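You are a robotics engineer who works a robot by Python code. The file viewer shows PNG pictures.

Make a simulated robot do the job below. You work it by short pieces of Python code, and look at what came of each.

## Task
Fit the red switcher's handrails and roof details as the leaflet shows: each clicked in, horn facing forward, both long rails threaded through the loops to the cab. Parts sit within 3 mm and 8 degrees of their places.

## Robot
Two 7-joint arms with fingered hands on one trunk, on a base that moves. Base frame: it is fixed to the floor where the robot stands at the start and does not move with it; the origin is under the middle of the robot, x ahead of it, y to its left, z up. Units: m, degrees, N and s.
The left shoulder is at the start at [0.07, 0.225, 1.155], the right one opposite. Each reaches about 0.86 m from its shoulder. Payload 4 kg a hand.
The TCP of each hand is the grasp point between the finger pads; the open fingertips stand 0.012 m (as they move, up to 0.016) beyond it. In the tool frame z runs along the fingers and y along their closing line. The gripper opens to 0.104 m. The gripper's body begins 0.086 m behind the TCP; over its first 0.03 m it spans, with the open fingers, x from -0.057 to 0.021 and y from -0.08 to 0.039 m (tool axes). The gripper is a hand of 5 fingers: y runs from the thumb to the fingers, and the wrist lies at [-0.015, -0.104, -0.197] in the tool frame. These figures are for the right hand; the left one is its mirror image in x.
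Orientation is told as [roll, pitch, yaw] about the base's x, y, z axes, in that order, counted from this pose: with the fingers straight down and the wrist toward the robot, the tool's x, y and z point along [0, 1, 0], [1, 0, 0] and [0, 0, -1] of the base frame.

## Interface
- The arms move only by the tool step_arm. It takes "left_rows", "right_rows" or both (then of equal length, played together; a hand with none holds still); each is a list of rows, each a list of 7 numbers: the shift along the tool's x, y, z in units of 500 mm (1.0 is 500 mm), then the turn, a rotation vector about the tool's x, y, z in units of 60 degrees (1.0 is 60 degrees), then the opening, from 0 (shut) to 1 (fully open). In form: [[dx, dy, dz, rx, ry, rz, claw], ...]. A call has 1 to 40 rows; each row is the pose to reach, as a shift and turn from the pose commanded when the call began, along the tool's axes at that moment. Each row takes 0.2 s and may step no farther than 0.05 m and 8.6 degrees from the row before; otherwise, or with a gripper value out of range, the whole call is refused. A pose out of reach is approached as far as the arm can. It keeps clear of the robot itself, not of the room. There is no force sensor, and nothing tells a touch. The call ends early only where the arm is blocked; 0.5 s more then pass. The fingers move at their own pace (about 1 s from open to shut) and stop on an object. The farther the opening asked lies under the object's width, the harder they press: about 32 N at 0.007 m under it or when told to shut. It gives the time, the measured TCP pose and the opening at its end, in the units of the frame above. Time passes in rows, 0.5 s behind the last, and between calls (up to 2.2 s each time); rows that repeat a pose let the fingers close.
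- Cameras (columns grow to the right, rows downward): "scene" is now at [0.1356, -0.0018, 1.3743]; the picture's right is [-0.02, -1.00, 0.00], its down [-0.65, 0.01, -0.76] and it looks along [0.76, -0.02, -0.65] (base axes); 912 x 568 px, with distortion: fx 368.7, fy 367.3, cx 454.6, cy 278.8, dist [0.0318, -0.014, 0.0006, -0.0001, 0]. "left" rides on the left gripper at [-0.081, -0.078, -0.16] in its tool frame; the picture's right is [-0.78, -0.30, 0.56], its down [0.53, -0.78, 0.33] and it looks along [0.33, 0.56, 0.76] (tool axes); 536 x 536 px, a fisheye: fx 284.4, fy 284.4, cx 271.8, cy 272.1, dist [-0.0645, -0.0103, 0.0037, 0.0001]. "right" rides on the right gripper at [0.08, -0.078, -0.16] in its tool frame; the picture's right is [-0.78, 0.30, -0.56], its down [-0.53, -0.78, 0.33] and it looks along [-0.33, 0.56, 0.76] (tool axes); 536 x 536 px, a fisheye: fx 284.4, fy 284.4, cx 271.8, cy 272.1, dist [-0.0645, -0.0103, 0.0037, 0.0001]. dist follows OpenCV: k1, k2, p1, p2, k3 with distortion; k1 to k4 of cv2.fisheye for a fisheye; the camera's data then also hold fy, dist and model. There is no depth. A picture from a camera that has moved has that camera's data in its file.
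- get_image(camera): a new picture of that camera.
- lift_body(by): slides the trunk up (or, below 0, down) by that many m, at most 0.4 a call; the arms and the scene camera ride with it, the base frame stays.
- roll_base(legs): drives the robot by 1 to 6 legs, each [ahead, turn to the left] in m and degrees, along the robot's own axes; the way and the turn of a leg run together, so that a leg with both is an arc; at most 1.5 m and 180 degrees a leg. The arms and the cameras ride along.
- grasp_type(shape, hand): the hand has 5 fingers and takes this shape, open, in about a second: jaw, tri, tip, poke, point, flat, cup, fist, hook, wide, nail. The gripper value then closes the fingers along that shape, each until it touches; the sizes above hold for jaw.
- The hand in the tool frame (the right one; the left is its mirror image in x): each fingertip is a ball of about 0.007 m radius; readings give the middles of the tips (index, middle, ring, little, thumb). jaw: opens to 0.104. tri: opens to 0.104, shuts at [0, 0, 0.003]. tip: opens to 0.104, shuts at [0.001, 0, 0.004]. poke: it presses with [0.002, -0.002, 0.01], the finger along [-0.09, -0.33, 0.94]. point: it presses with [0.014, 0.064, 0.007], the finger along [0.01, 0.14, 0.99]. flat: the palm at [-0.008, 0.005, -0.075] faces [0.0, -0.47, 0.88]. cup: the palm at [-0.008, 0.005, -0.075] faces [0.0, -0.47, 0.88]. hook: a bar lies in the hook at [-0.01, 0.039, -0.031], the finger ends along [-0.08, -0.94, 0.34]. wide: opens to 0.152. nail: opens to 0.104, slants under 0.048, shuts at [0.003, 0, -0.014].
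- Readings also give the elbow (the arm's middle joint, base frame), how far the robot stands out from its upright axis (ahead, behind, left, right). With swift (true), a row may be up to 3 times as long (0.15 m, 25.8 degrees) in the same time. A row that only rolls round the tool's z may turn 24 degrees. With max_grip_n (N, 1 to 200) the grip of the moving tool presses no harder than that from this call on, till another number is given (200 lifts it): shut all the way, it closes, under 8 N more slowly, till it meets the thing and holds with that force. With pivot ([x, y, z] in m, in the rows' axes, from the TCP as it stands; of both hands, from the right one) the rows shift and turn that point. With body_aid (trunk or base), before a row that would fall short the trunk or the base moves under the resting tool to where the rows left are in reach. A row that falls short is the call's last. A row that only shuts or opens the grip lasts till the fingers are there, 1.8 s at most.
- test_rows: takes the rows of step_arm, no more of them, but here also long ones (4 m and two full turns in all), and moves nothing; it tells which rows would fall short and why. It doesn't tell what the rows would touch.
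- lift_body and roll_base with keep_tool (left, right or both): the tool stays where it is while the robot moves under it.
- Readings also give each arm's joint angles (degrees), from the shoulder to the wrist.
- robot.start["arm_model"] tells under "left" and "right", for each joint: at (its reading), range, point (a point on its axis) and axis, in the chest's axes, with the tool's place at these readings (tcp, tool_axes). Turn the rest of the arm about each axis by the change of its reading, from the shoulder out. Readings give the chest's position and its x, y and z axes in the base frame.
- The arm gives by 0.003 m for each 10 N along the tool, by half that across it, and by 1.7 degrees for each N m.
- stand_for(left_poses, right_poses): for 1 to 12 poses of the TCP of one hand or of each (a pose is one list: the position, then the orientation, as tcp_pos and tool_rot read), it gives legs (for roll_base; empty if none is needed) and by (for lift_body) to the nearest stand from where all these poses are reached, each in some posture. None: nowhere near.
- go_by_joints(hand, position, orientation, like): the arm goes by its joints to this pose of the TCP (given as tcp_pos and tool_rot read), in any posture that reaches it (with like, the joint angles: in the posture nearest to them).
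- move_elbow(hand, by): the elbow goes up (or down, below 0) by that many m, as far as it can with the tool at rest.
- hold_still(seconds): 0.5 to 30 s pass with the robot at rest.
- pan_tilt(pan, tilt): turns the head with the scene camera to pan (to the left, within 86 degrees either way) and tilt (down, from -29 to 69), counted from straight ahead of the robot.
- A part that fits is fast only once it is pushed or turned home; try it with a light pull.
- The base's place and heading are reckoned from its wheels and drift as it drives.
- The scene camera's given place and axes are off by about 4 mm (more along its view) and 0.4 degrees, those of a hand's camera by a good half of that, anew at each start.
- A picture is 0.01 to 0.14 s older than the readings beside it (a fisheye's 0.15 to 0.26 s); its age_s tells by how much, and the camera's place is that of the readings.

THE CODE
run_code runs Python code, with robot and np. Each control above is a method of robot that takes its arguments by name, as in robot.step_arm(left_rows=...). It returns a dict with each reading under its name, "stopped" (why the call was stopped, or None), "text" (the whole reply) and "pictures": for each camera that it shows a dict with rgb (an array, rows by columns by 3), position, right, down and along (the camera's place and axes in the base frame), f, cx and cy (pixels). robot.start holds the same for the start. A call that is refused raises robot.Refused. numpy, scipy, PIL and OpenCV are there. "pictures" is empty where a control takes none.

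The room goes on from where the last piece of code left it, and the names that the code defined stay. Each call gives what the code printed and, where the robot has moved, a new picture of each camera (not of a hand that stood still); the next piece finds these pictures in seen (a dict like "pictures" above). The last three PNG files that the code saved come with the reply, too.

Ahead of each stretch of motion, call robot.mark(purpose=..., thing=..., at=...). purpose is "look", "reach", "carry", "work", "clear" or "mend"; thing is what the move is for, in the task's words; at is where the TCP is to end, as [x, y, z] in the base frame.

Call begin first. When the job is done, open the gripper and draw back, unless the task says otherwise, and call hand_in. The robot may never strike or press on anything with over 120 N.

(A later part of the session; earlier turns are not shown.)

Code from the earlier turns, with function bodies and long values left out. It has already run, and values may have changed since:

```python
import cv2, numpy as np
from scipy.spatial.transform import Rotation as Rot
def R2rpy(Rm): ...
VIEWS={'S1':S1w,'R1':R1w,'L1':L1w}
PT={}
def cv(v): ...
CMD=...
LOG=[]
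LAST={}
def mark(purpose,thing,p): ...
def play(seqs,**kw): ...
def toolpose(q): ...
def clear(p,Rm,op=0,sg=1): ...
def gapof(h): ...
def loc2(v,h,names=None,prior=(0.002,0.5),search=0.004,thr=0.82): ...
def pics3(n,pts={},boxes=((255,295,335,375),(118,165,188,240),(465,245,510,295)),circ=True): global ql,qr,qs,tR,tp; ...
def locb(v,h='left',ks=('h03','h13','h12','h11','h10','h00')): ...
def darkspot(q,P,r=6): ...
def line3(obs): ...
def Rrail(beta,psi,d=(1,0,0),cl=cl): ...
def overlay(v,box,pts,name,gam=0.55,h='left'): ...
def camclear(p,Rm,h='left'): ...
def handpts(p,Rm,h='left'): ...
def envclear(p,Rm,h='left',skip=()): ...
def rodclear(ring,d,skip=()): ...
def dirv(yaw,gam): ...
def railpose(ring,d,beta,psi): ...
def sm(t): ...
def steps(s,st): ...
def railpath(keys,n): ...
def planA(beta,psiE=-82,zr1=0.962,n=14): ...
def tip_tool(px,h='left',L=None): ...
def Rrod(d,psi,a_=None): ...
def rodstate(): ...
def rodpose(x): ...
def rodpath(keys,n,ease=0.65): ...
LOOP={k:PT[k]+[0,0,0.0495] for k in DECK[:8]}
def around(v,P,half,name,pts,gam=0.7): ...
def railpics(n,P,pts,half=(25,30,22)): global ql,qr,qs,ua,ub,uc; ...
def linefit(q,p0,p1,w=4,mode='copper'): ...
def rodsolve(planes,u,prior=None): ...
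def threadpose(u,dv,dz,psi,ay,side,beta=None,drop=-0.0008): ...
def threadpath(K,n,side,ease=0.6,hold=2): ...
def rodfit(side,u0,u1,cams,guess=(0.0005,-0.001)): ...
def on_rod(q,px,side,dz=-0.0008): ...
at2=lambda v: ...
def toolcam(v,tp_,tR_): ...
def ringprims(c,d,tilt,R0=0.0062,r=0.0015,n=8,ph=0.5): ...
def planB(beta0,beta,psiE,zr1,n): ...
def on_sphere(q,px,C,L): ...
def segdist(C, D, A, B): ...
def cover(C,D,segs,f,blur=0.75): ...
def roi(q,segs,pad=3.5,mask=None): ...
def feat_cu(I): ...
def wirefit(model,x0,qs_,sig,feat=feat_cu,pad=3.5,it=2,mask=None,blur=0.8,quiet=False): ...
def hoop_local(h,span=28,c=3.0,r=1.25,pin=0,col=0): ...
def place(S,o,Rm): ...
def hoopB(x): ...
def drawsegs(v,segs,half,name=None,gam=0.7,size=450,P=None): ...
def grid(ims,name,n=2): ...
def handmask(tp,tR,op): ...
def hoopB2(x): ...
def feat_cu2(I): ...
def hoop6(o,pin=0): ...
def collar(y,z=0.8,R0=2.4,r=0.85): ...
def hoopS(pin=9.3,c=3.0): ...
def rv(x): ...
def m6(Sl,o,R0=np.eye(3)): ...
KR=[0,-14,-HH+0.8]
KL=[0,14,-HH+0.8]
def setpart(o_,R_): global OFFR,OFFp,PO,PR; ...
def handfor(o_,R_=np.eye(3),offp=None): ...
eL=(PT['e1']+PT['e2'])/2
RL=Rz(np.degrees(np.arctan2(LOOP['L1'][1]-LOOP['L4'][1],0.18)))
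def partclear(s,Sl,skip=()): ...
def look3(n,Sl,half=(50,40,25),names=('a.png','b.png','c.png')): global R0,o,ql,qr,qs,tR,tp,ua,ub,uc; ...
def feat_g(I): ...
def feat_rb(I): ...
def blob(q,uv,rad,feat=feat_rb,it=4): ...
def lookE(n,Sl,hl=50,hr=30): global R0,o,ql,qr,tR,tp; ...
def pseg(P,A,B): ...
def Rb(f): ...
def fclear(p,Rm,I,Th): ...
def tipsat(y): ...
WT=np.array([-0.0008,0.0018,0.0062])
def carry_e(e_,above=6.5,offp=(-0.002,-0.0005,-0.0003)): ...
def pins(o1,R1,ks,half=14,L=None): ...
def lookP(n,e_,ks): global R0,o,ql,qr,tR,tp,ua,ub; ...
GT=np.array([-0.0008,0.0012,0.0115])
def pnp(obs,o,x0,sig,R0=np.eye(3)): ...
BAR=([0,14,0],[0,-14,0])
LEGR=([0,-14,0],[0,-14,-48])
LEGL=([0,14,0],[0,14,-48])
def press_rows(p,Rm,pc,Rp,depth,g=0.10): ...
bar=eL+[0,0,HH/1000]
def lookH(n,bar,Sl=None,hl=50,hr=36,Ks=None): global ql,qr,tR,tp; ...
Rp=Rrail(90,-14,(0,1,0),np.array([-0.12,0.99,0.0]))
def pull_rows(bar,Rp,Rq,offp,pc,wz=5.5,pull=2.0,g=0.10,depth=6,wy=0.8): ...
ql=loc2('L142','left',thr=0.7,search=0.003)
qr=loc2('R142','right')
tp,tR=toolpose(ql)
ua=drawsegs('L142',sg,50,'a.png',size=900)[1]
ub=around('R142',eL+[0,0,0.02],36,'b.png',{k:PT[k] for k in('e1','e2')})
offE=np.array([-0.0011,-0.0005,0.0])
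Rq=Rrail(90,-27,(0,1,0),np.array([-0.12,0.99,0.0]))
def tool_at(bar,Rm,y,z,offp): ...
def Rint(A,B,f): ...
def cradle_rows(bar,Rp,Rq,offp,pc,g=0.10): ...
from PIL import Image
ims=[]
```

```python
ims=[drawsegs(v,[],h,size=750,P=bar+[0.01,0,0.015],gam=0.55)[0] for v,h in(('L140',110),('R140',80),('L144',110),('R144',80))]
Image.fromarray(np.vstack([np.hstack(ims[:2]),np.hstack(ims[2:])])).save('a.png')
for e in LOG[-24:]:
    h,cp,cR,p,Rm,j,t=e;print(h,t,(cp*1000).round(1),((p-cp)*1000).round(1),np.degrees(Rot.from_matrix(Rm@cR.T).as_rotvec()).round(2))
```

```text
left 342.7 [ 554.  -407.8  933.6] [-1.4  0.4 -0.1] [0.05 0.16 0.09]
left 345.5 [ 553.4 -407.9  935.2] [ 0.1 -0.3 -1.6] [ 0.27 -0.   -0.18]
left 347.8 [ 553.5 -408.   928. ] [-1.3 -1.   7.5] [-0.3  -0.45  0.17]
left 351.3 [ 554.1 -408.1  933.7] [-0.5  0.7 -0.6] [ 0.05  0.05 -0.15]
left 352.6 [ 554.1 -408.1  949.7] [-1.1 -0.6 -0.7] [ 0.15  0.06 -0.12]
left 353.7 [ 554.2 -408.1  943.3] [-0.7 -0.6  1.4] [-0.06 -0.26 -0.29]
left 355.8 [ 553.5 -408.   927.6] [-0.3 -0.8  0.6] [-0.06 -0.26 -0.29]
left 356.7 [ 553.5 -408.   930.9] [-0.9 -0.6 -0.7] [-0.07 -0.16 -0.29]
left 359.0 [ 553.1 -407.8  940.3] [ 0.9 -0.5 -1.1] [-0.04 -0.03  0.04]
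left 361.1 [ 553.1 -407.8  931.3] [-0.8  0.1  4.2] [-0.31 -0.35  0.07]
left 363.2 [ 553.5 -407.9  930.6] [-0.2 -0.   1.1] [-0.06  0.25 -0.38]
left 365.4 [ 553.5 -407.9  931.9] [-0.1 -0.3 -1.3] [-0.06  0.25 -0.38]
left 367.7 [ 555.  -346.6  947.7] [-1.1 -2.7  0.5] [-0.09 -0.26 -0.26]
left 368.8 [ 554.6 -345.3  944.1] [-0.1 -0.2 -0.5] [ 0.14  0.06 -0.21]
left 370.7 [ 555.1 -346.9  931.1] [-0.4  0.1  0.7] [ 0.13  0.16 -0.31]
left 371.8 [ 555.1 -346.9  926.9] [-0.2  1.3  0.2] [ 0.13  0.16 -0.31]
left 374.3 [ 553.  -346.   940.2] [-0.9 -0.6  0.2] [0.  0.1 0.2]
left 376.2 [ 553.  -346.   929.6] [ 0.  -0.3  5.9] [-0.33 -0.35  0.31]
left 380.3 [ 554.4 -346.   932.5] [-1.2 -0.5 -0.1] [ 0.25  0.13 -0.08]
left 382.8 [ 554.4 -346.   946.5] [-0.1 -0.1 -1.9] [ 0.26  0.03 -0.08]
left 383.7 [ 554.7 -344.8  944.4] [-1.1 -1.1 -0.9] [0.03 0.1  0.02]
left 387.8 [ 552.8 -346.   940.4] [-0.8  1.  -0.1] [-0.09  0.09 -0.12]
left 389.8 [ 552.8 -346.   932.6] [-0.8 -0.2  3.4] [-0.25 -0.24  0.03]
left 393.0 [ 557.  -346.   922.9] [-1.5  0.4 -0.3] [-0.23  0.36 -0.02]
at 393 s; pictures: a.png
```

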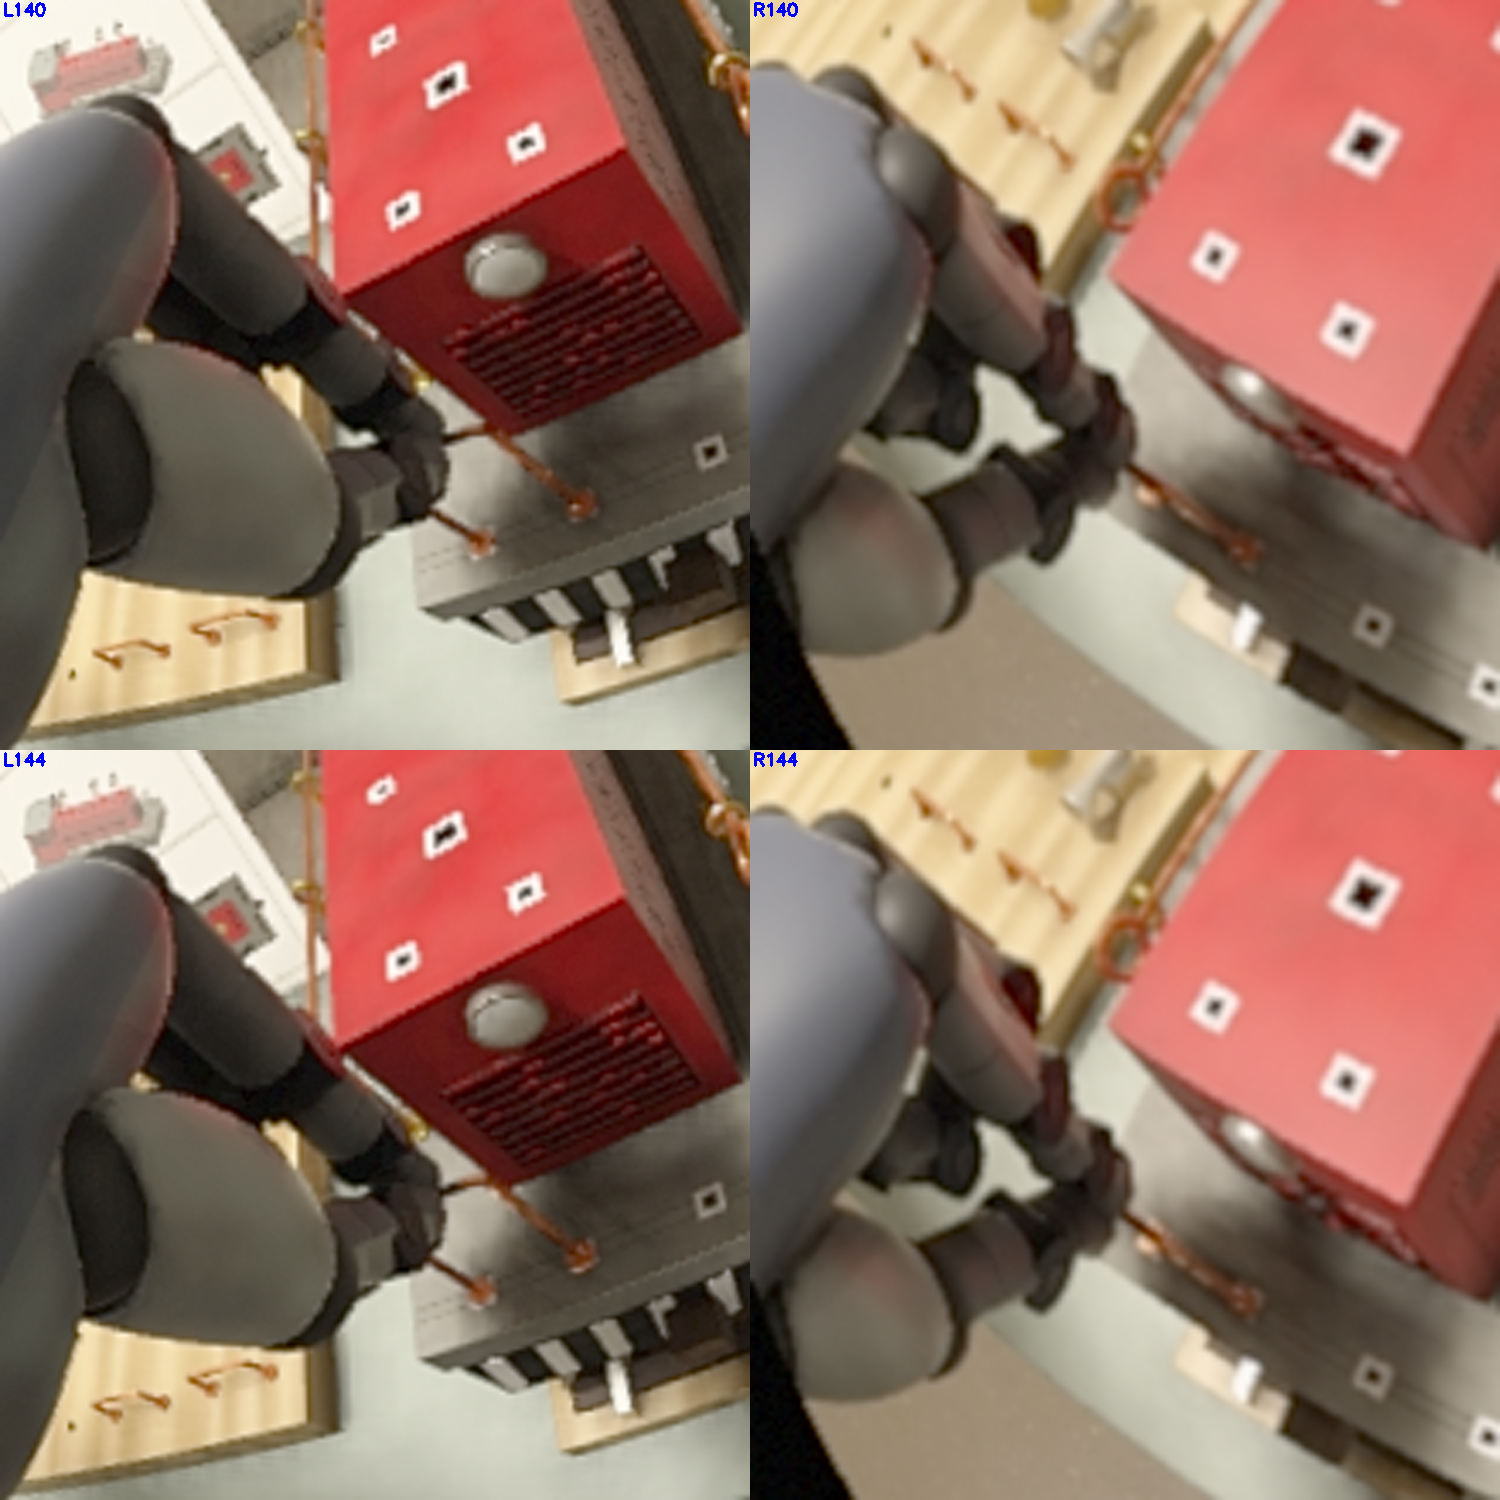

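```python
for e in LOG[:75]:
    h,cp,cR,p,Rm,j,t=e
    if cp[2]>0.92 and cp[2]<0.965 and cp[1]<-0.3: print(h,t,(cp*1000).round(1),((p-cp)*1000).round(1))
for v in ['R21','R22','R23','R24','R27','R28','R29','R32','R33','R34','L38','L39','L40','L41','L42','L45','L46','L47','L48','L51','L52','L53','L56','L57','L58']:
    try:
        tp_,tR_=toolpose(cv(v));print(v,(VIEWS[v]['cmd']['p']*1000).round(1),((tp_-VIEWS[v]['cmd']['p'])*1000).round(1))
    except Exception as ex: print(v,ex)
print({k:(np.array(v)*1000).round(1) for k,v in LOOP.items()})
```

```text
right 31.6 [ 612.1 -439.1  947.8] [ 0.9 -1.  -0.1]
right 32.7 [ 610.9 -440.2  937.3] [ 0.3 -0.8 -0.6]
right 33.9 [ 611.2 -440.   931.1] [-0.2 -0.9  0.8]
right 34.9 [ 611.7 -440.   928.1] [-1.2  0.1  3.4]
right 35.7 [ 612.2 -440.   925.9] [-0.4  0.1  4.1]
right 36.7 [ 612.2 -440.   933.2] [-1.2 -0.  -1.4]
right 38.0 [ 612.2 -440.   961. ] [-0.8  0.2  1.4]
right 50.0 [ 676.  -439.1  945.1] [0.1 0.7 2.1]
right 51.3 [ 672.  -440.9  935.3] [-1.  -0.5 -0. ]
right 51.8 [ 672.  -440.9  935.3] [-1.1 -0.4  0.1]
right 53.6 [ 672.9 -440.3  933.1] [-0.   0.  -1.1]
right 55.0 [ 672.9 -440.3  959.1] [0.9 0.  1.3]
right 66.7 [ 731.4 -440.   944.3] [-1.1 -0.6  0.7]
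right 68.1 [ 729.2 -441.   933.7] [0.3 1.  1.2]
right 70.1 [ 731.3 -440.5  932.7] [-1.  -0.6 -1.2]
right 71.5 [ 731.3 -440.5  958.7] [-0.9 -1.2  1.2]
right 83.0 [ 788.8 -440.7  943.8] [-0.8 -0.4  0.6]
right 84.3 [ 792.8 -442.6  933.8] [-0.2 -0.  -0.2]
right 86.6 [ 792.9 -441.4  931.7] [-1.6  1.1 -2. ]
right 88.0 [ 789.9 -453.4  951.7] [0.3 1.7 0.8]
left 100.0 [ 611.7 -316.9  944.3] [ 0.1  0.2 -0.6]
left 101.2 [ 612.4 -315.6  931.5] [0.  1.1 0.3]
left 103.2 [ 612.9 -316.4  929.3] [-0.5  0.2 -1.7]
left 103.7 [ 612.9 -316.4  930.8] [-0.8 -0.  -0.1]
left 105.6 [ 612.9 -316.4  956.8] [-0.5  0.7  1.4]
left 116.7 [ 671.7 -316.8  945. ] [-0.7  0.4  0.9]
left 117.9 [ 671.4 -318.3  934.5] [0.3 1.4 0.2]
left 119.8 [ 674.4 -317.8  932. ] [-1.1  1.3 -0.5]
left 120.4 [ 674.9 -317.8  933.7] [-0.  -0.3 -1.7]
left 121.7 [ 674.9 -317.8  958.7] [0.2 0.3 0.1]
left 131.8 [ 734.6 -316.8  946. ] [-0.1  0.7 -0.6]
left 133.1 [ 735.8 -317.1  932.6] [-0.3  1.5  1. ]
left 135.2 [ 735.8 -317.1  933.1] [-0.6  0.4 -0.2]
left 136.5 [ 735.8 -317.1  958.1] [-0.2  0.3  0.8]
left 147.7 [ 789.4 -316.5  944.7] [-1.6  2.6 -0.7]
left 149.2 [ 793.8 -317.1  933.2] [-0.8  0.2  0.9]
left 150.0 [ 792.6 -316.6  937.7] [-1.2  0.4 -0.7]
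left 151.3 [ 793.6 -328.6  936.3] [-1.2  0.7 -0.7]
left 153.2 [ 794.3 -336.1  937.6] [0.2 2.2 0.7]
left 154.9 [ 795.7 -315.9  945.9] [-0.4  1.4 -0.3]
left 157.6 [ 797.2 -315.9  945.4] [-2.  -0.   0.3]
left 158.9 [ 799.  -315.3  941.4] [0.1 0.7 0.4]
left 160.2 [ 798.2 -316.4  937.2] [-0.3  1.9  0.7]
left 161.5 [ 798.3 -316.2  933.4] [-0.3  0.   0.4]
left 164.5 [ 794.6 -334.5  932.8] [-0.3  0.7  0.1]
left 166.5 [ 794.9 -335.9  932.6] [-1.1 -0.4 -0.5]
left 168.3 [ 793.  -318.   931.1] [-0.4  1.2  0.2]
left 170.3 [ 793.6 -317.5  933.2] [ 0.   0.1 -1.6]
R21 [ 676.  -439.1  945.1] [-0.4 -0.2 -1.7]
R22 [ 672.  -440.9  935.3] [-0.8  0.6  0.5]
R23 [ 672.  -440.9  935.3] [-0.5  0.5 -1.1]
R24 [ 672.9 -440.3  933.1] [-0.3  0.4 -3.1]
R27 [ 731.4 -440.   944.3] [-0.4  0.5 -0.2]
R28 [ 729.2 -441.   933.7] [ 0.2  0.7 -0.8]
R29 [ 731.3 -440.5  932.7] [-0.8  0.9 -2.9]
R32 [ 788.8 -440.7  943.8] [-0.2 -0.2 -0.7]
R33 [ 792.8 -442.6  933.8] [ 0.1  0.4 -0.8]
R34 [ 792.9 -441.4  931.7] [-0.5  0.8 -2.7]
L38 [ 611.7 -316.9  944.3] [0.  0.5 2.6]
L39 [ 612.4 -315.6  931.5] [ 0.  -0.4  2.7]
L40 [ 612.9 -316.4  929.3] [-0.5  0.9 -1.2]
L41 [ 612.9 -316.4  930.8] [-0.3  0.2 -1.8]
L42 [ 612.9 -316.4  956.8] [-0.6 -0.1  0.5]
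L45 [ 671.7 -316.8  945. ] [-0.6  0.3  1.1]
L46 [ 671.4 -318.3  934.5] [-0.3  0.3  3. ]
L47 [ 674.4 -317.8  932. ] [-0.6  0.5 -0.5]
L48 [ 674.9 -317.8  933.7] [-1.   0.3 -1. ]
L51 [ 734.6 -316.8  946. ] [-0.6  0.2  2.2]
L52 [ 735.8 -317.1  932.6] [-0.5 -0.3  2. ]
L53 [ 735.8 -317.1  933.1] [-0.8  0.2 -0.6]
L56 [ 789.4 -316.5  944.7] [-1.   1.2  0.8]
L57 [ 793.8 -317.1  933.2] [-0.6  0.7  3.3]
L58 [ 792.6 -316.6  937.7] [-0.3  1.   0.2]
{'L1': array([ 793.8, -319.7,  926.7]), 'L2': array([ 733.8, -319.5,  926.7]), 'L3': array([ 673.8, -319.4,  926.7]), 'L4': array([ 613.8, -319.3,  926.7]), 'R1': array([ 793.6, -437.7,  926.7]), 'R2': array([ 733.6, -437.5,  926.7]), 'R3': array([ 673.6, -437.4,  926.7]), 'R4': array([ 613.6, -437.3,  926.7])}
at 393 s; pictures: none, as the robot has not moved
```

```python
p0=CMD['left']['p'].copy()
pp=tool_at(bar,Rq,1.0,6.0,offE);print((pp*1000).round(1))
mark('mend','end rail',pp+[0,0,0.0135])
S=[(p0,Rq,0.08),((p0+pp)/2,Rq,0.08),(pp,Rq,0.08),(pp,Rq,0.08),(pp,Rq,0),(pp,Rq,0),(pp,Rq,0)]
S+=[(pp+[0,0,z/1000],Rq,0) for z in(3,10,20,32,40,40,30,19,13.5,13.5,13.5)]
r=play({'left':S},max_grip_n=4);print('gap',gapof('left'))
lookP(146,eL,['e1','e2'])
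```

```text
[ 553.2 -346.   930.4]
left cmd [ 553.2 -346.   943.9] [ -3.5 -26.8   7.7] err [ 0.6  0.5 -3. ] [ 0.16  0.11 -0.04] w 0.0 t 398.1
gap 0.014258681565979373
L146 n 9 rms 0.05 [-0.08  0.13  0.22] [0.8 0.3 0.5]
R146 n 12 rms 0.05 [-0.03  0.23 -0.08] [ 0.4 -0.6 -1.4]
tool-cmd [-0.9 -0.6 -1.7]
e1 [9.46 0.09 1.75] e2 [9.61 0.09 1.2 ] rot [ 1.13 -9.93  0.09]
at 398 s; pictures: scene, left, a.png, b.png
```

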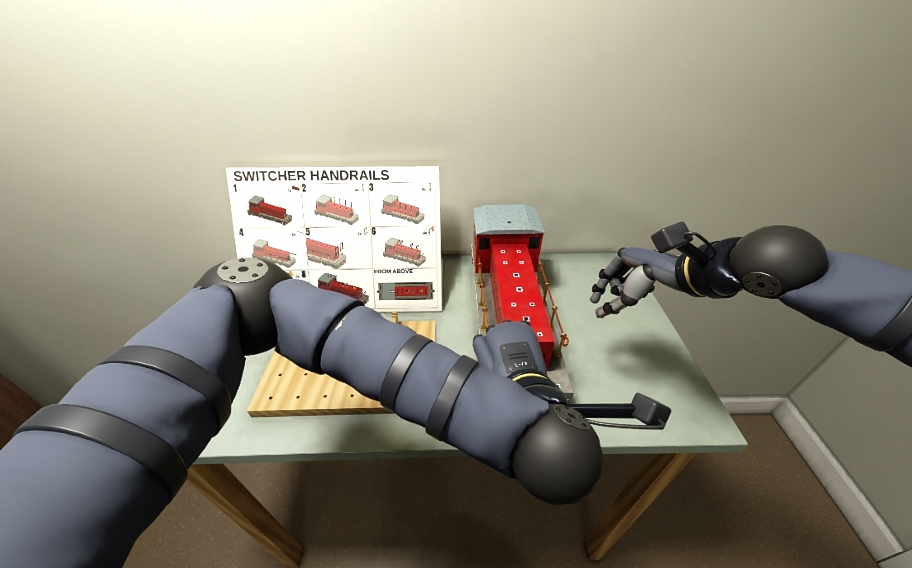

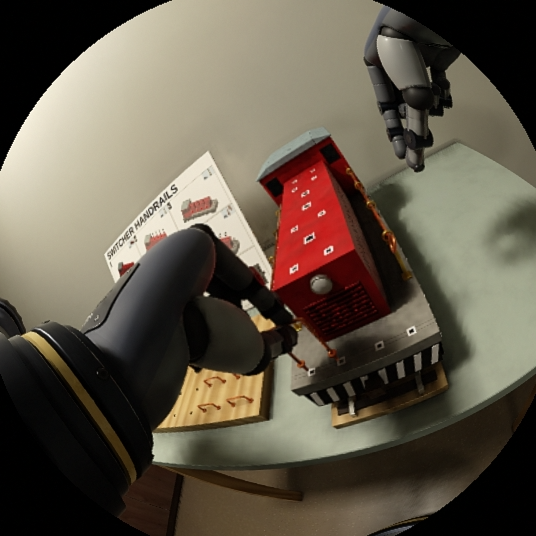

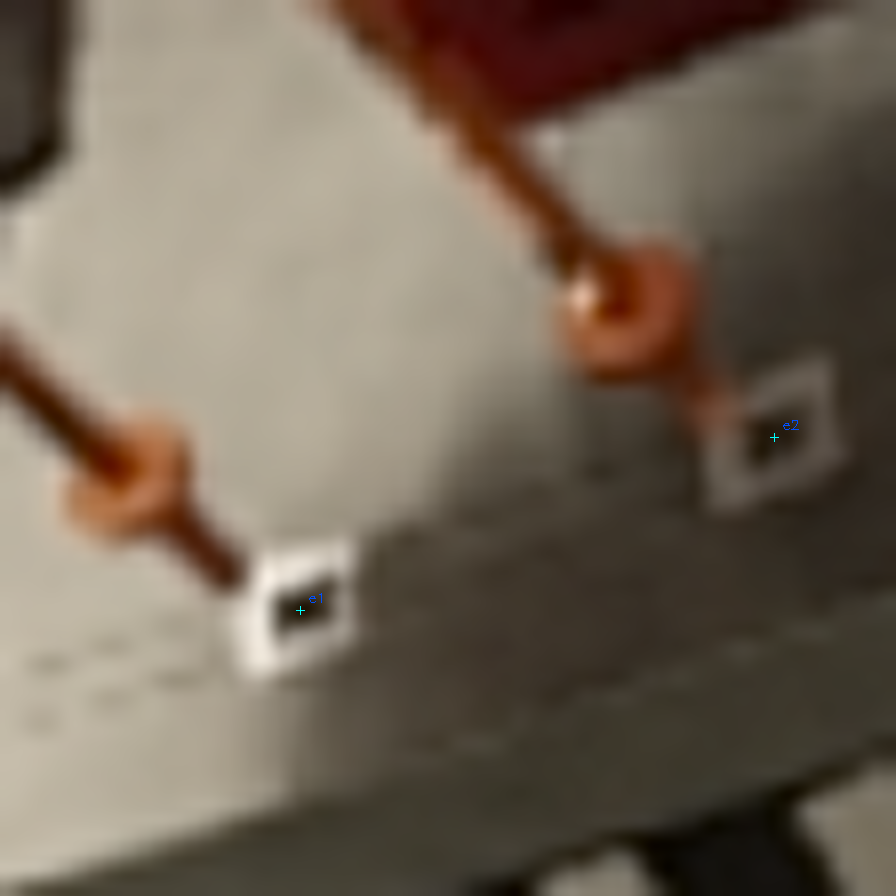

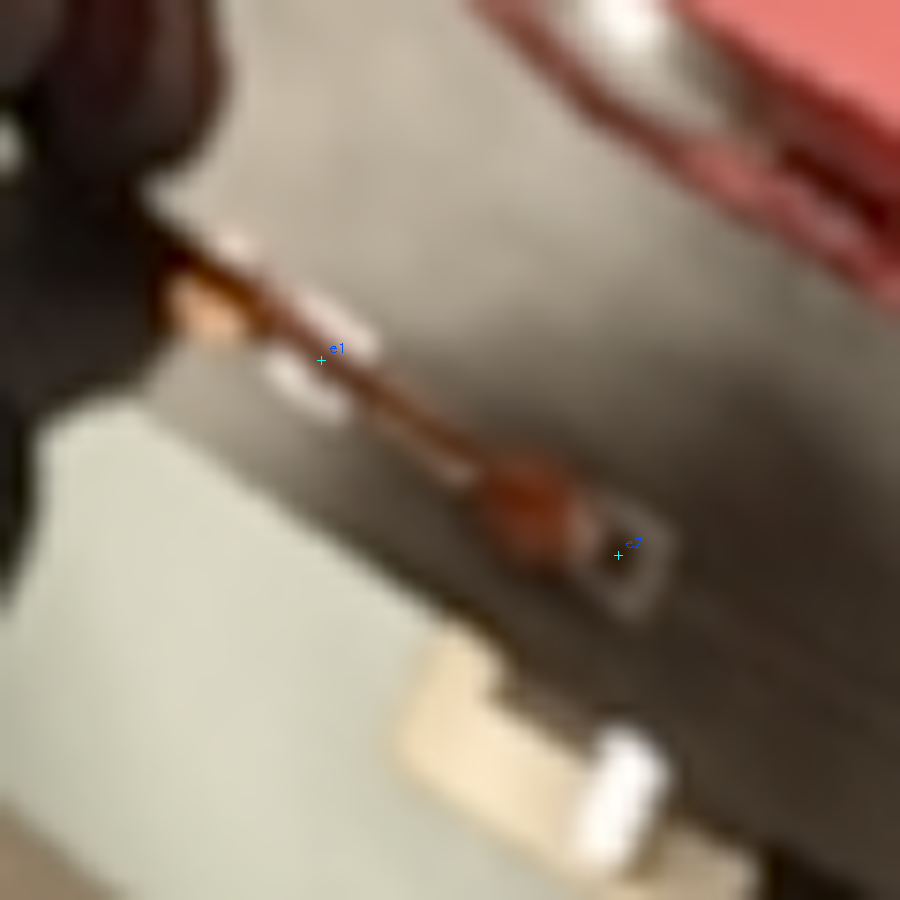

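```python
print(BAR,LEGR,LEGL)
def hoopfit(oL,oR,o,x0=np.zeros(6),prior_tool=True):
    obs=list(oL)+list(oR)
    x=pnp(obs,o,np.array(x0,float),np.array([1.0,3,1.5,3,3,3]),RL);return o+x[:3]/1000,rv(x[3:])@RL
bL=blob(ql,ua(128,478),5,it=8);bR=blob(ql,ua(628,312),5,it=8);cR=blob(qr,ub(528,508),4.5,it=8);print(bL,ua(128,478),bR,ua(628,312),cR,ub(528,508))
o0=tp+tR@np.array([-0.0008,0.0012,0.006])
o,R0=hoopfit([(ql,KL,bL,0.3),(ql,KR,bR,0.3),(ql,LEGL,ua(20,375),0.3),(ql,LEGR,ua(395,50),0.3)],[(qr,KR,cR,0.3),(qr,BAR,ub(210,270),0.4),(qr,LEGR,ub(400,408),0.4)],o0)
pins(o,R0,['e1','e2']);setpart(o,R0);print('PO',(PO*1000).round(1))
sg=place(hoopS(10.5),o,R0);drawsegs('L146',sg,50,'a.png',size=900);drawsegs('R146',sg,36,'b.png',size=600)
```

```text
([0, 14, 0], [0, -14, 0]) ([0, -14, 0], [0, -14, -48]) ([0, 14, 0], [0, 14, -48])
[300.6263 363.4202] [300.5312 363.4062] [332.5104 353.4652] [331.7812 353.0312] [ 98.4733 375.3099] [ 98.7333 375.4   ]
pnp [-0.84 -0.47  2.28  1.74 -0.14 -1.96] sd [0.35 0.44 0.48 0.65 0.55 0.65] res [ 0.7  0.3 -1.9  0.3  0.3  0.2  0.9 -0.2  0.4 -0.6]
e1 [0.16 1.25 4.06] e2 [-0.8   1.28  3.21] rot [ 1.74 -0.14 -2.08]
PO [-1.3  1.4  3.6]
at 398 s; pictures: a.png, b.png
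```

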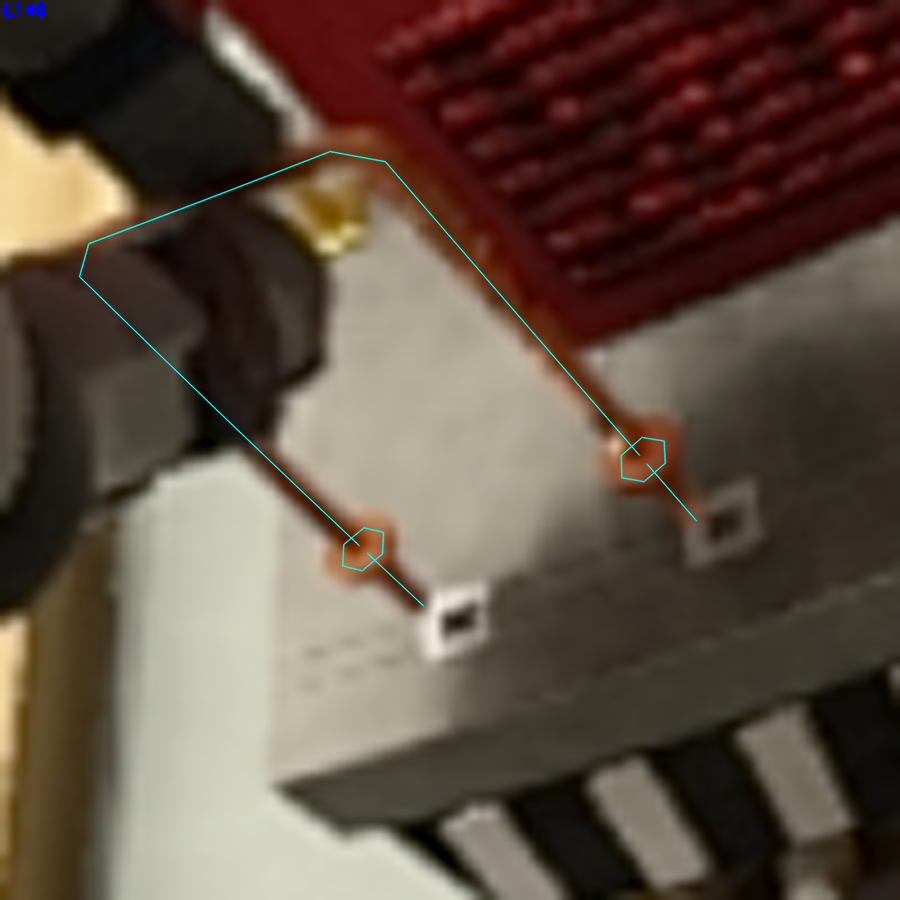

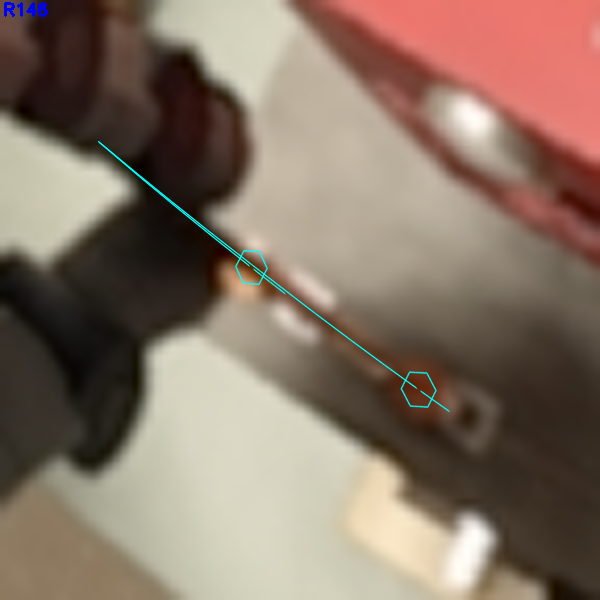

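```python
p0=CMD['left']['p'].copy();Rq2=rv([-1.1,0,0.5])@Rq
p1=p0+[0.0004,0,0]
mark('mend','end rail',p1-[0,0,0.0145])
S=[(p1,Rq2,0),(p1,Rq2,0)]+[(p1-[0,0,z/1000],Rq2,0) for z in(1.5,4,7,11,14.5,14.5,14.5)]
r=play({'left':S},max_grip_n=4);print('gap',gapof('left'));lookH(147,bar)
```

```text
left cmd [ 553.6 -346.   929.4] [ -4.7 -26.6   8.8] err [ 0.4 -0.8 -2. ] [-0.    0.13 -0.07] w 0.0 t 400.0
gap 0.00909945053286186
L147 n 13 rms 0.12 [-0.09  0.09  0.11] [-0.8  1.   0.8]
R147 n 12 rms 0.05 [-0.02  0.23 -0.06] [ 0.3 -0.5 -1.3]
tool-cmd [-0.9  0.  -1.1] seat in tool [-1.3  1.3  3.8]
collar up mm 7.62 side px 3.64
collar up mm 7.43 side px 2.05
at 400 s; pictures: scene, left, a.png, b.png
```

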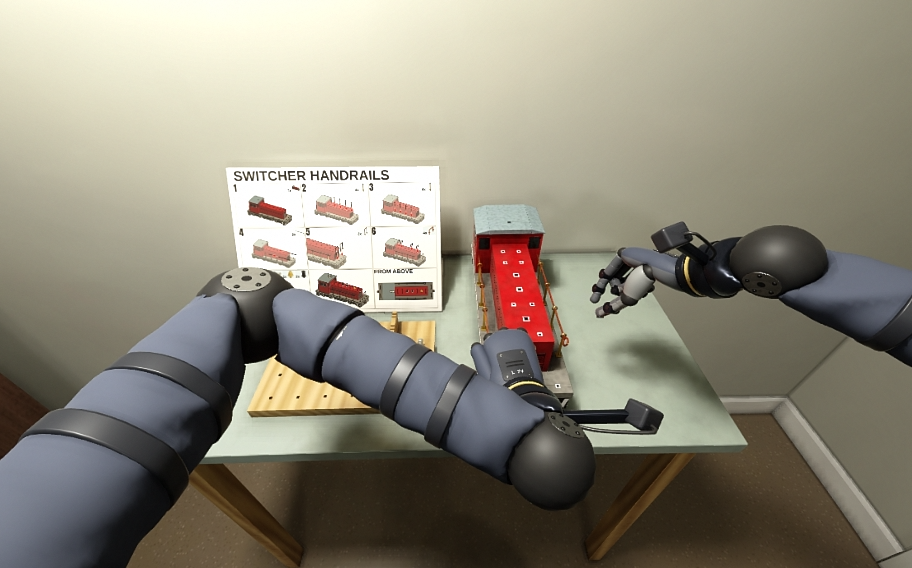

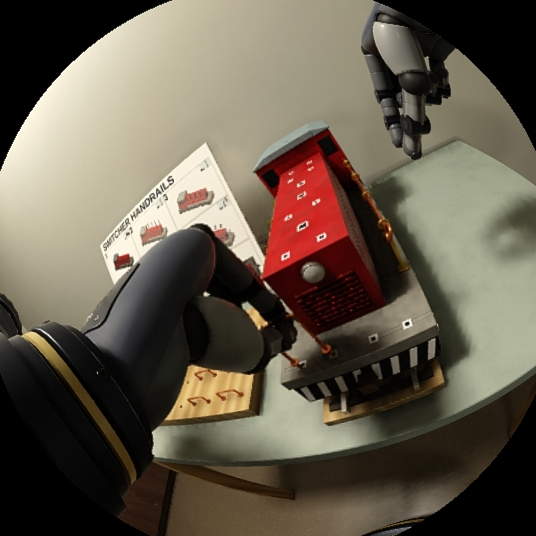

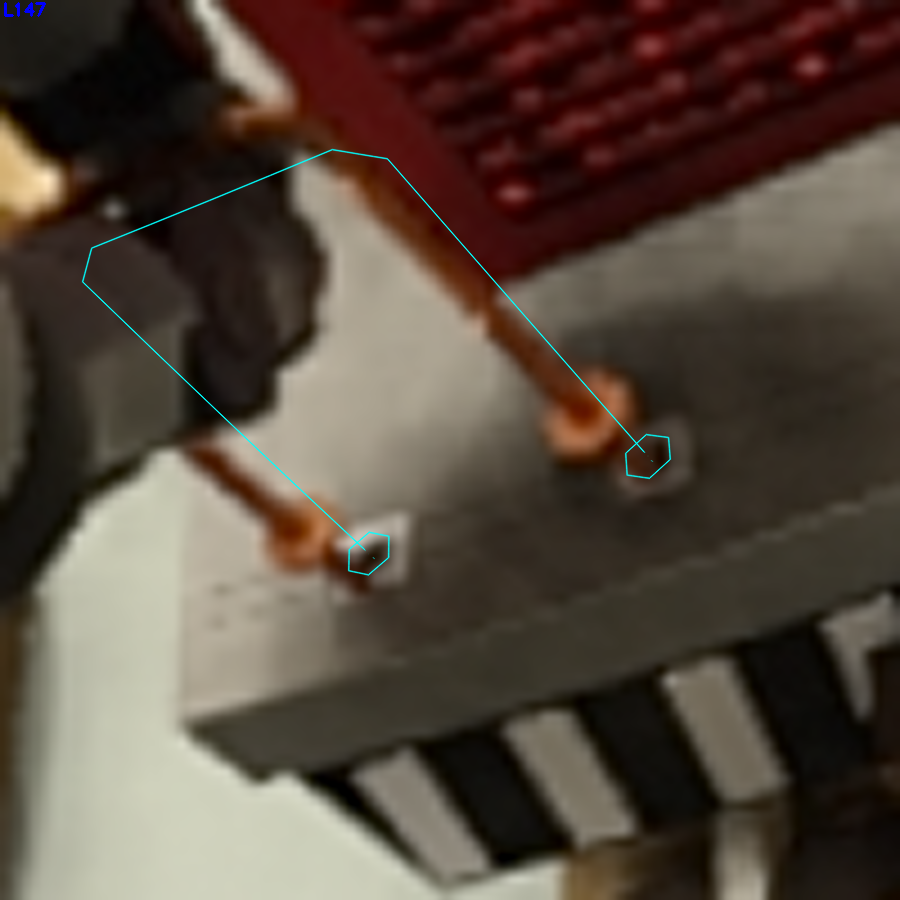

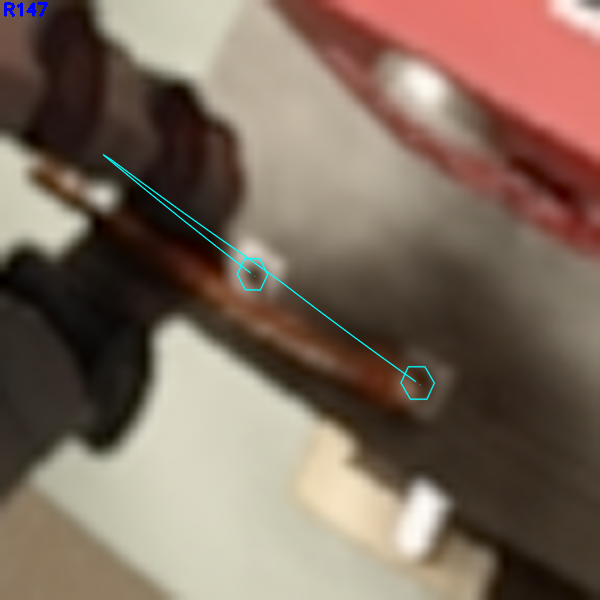

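```python
ua=drawsegs('L147',[],50,'a.png',size=900,P=bar-[0,0,0.024])[1];ub=drawsegs('R147',[],40,'b.png',size=900,P=bar-[0,0,0.022])[1]
print(LAST['left_fingertips'],(tp*1000).round(1))
```

```text
[[-0.0024, 0.0042, 0.0038], [0.0089, -0.0036, -0.0548], [0.0252, -0.006, -0.0622], [0.0372, -0.0049, -0.0683], [-0.0002, -0.0044, 0.0018]] [ 552.7 -346.   928.3]
at 400 s; pictures: a.png, b.png
```

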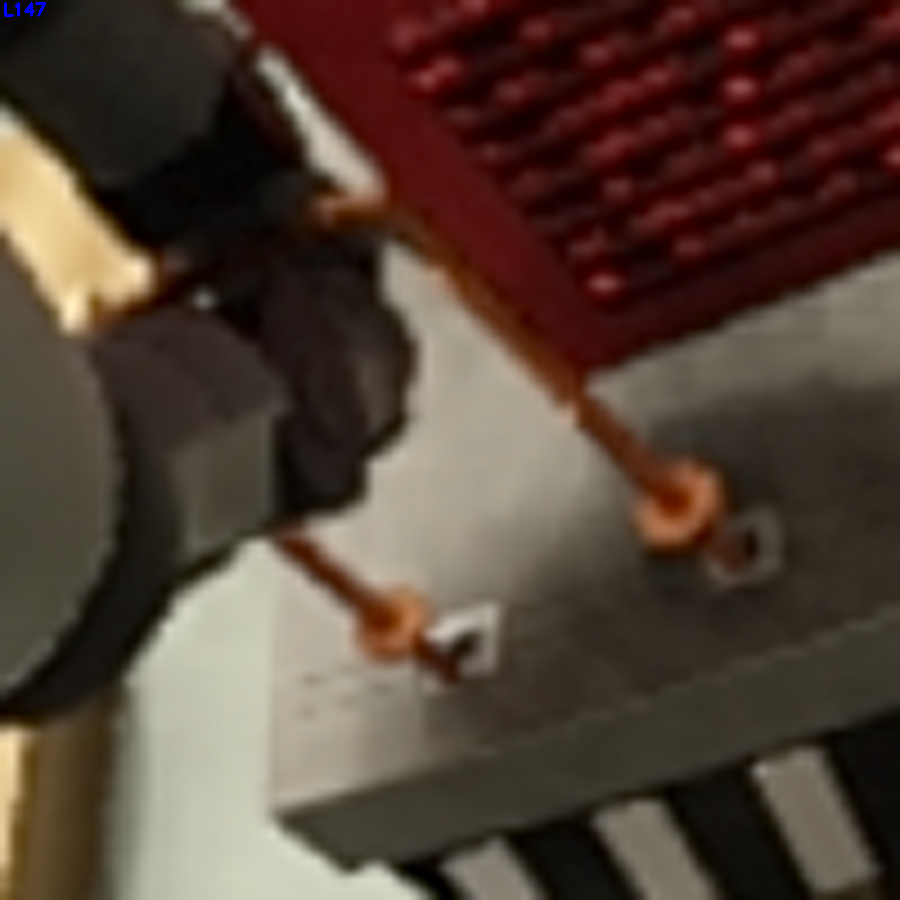

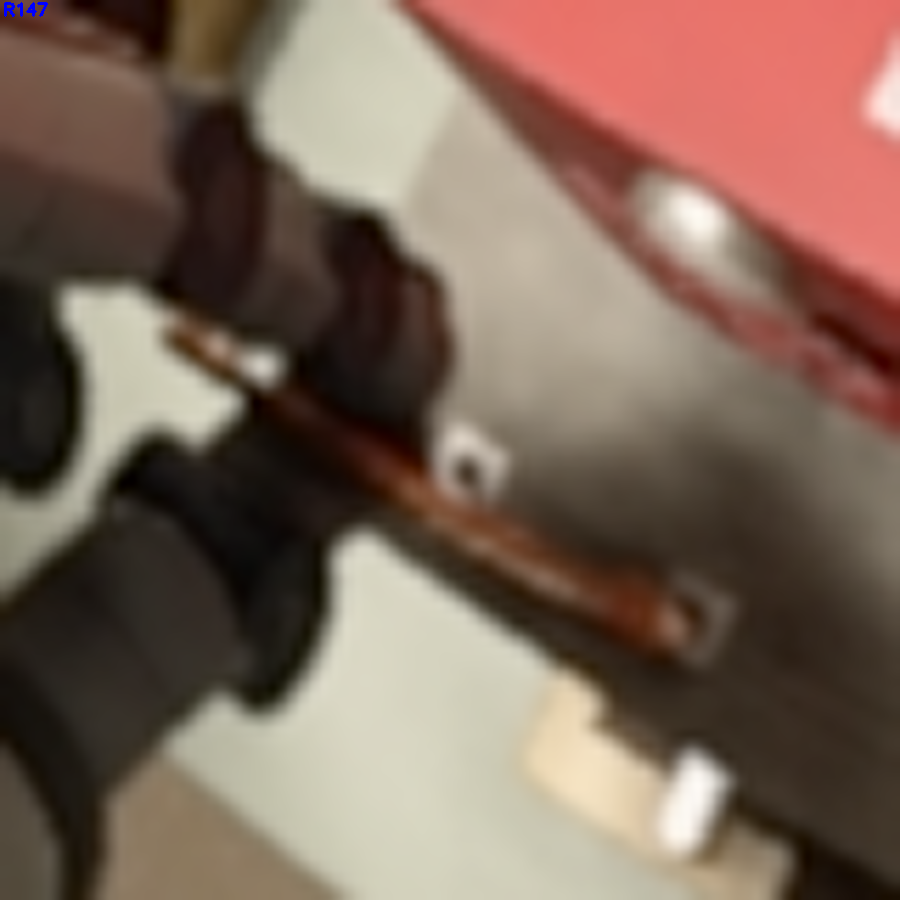

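```python
bL=blob(ql,ua(392,625),5,it=8);bR=blob(ql,ua(680,505),5,it=8)
TL=[0,14,-58.4];TR=[0,-14,-58.4]
o0=bar+[-0.005,0,0.0105]
obs=[(ql,KL,bL,0.3),(ql,KR,bR,0.3),(ql,LEGL,ua(285,543),0.3),(ql,LEGR,ua(470,290),0.3),(ql,BAR,ua(130,308),0.4),(ql,BAR,ua(335,213),0.4),(ql,TL,ua(452,675),0.5),(ql,TR,ua(736,558),0.7),
(qr,BAR,ub(190,343),0.4),(qr,LEGR,ub(450,515),0.5),(qr,KR,ub(630,602),0.7),(qr,TR,ub(680,630),0.7)]
x=pnp(obs,o0,np.zeros(6),np.array([5,5,3,5,8,8]),RL);o=o0+x[:3]/1000;R0=rv(x[3:])@RL
pins(o,R0,['e1','e2']);print('bar',((o-bar)*1000).round(1),'in tool',(tR.T@(o-tp)*1000).round(1),'dir',(tR.T@R0[:,1]).round(3))
sg=place(hoopS(10.5),o,R0);drawsegs('L147',sg,50,'a.png',size=900);drawsegs('R147',sg,40,'b.png',size=600)
```

```text
pnp [-1.24  0.25 -0.06  0.21 -3.6   3.69] sd [0.3  0.31 0.32 0.37 0.31 0.57] res [ 0.1  0.  -1.1 -0.3  1.7 -0.2 -0.3  0.   0.4  0.4 -0.4  1.1 -0.7  0.8  0.3  0.8 -0.5  0.1]
e1 [-3.46  0.56  0.08] e2 [-1.65  0.61  0.04] rot [ 0.21 -3.6   3.57]
bar [-6.2  0.3 10.4] in tool [-1.1  0.5 -8.3] dir [ 0.996  0.08  -0.045]
at 400 s; pictures: a.png, b.png
```

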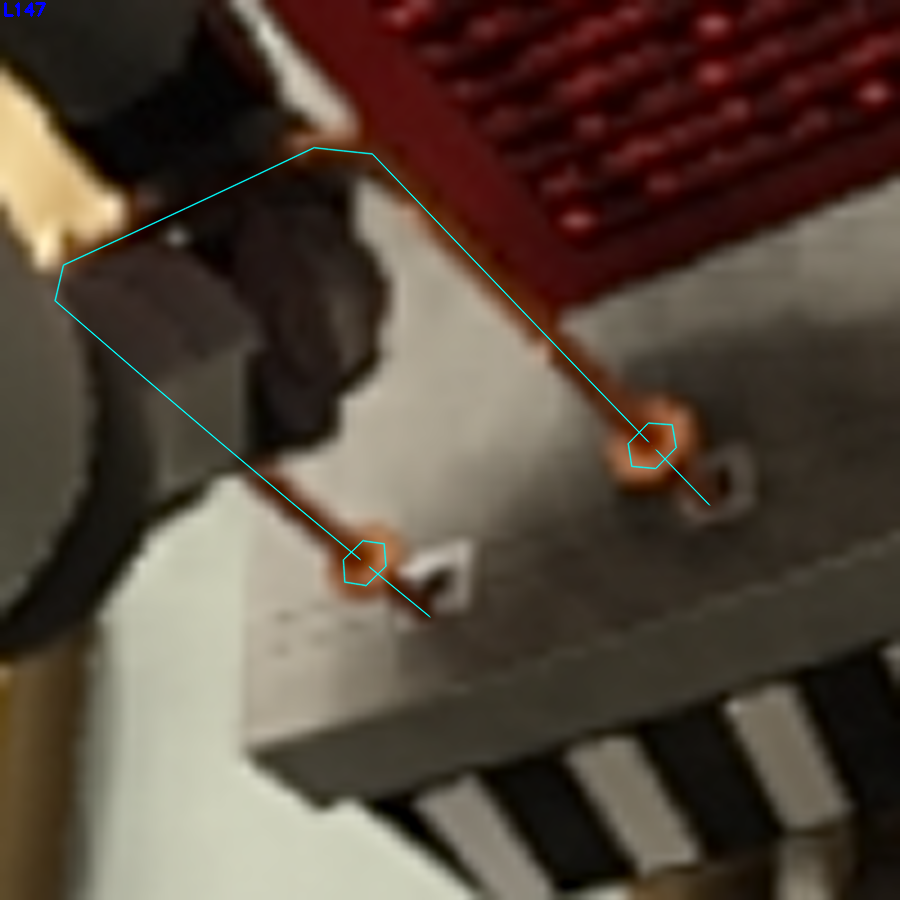

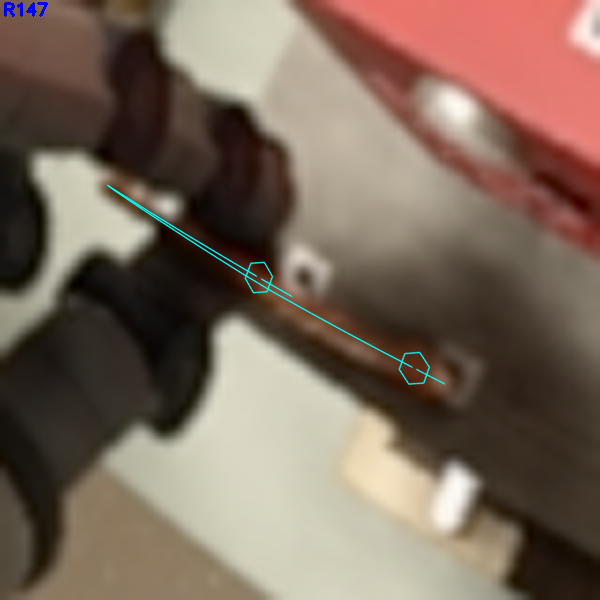

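```python
p0=CMD['left']['p'].copy();Rq3=rv([0.6,0,-1.5])@Rq2
offE=np.array([-0.0009,-0.0002,-0.0006])
pv=tool_at(bar+[0,0,0.0135],Rq3,1.5,-5.2,offE)+[0,0.0003,0];print((pv*1000).round(1))
mark('mend','end rail',pv)
d=pv-p0
S=[(p0+d*[0.1,0.1,0.4],Rint(Rq2,Rq3,0.2),0),(p0+d*[0.4,0.4,0.85],Rint(Rq2,Rq3,0.5),0),(p0+d*[0.8,0.8,1],Rint(Rq2,Rq3,0.85),0)]+[(pv,Rq3,0)]*4
r=play({'left':S},max_grip_n=4);print('gap',gapof('left'))
def lookB(n,P,hl=50,hr=40):
    global ql,qr,tp,tR,ua,ub
    ql=loc2('L%d'%n,'left',thr=0.7,search=0.004);qr=loc2('R%d'%n,'right');tp,tR=toolpose(ql);print('tool-cmd',((tp-CMD['left']['p'])*1000).round(1))
    ua=drawsegs('L%d'%n,[],hl,'a.png',size=900,P=P)[1];ub=drawsegs('R%d'%n,[],hr,'b.png',size=900,P=P)[1]
lookB(148,bar-[0,0,0.022])
```

```text
[ 557.6 -346.1  934.3]
left cmd [ 557.6 -346.1  934.3] [ -4.1 -26.7   7. ] err [ 0.5  1.2 -0.4] [-0.07  0.21  0.1 ] w 0.0 t 401.7
gap 0.00960885008728932
L148 n 11 rms 0.09 [-0.09  0.01  0.14] [0.5 1.3 0.4]
R148 n 12 rms 0.05 [-0.03  0.29 -0.09] [ 0.3 -0.3 -1.3]
tool-cmd [-0.5 -0.1 -0.6]
at 402 s; pictures: scene, left, a.png, b.png
```

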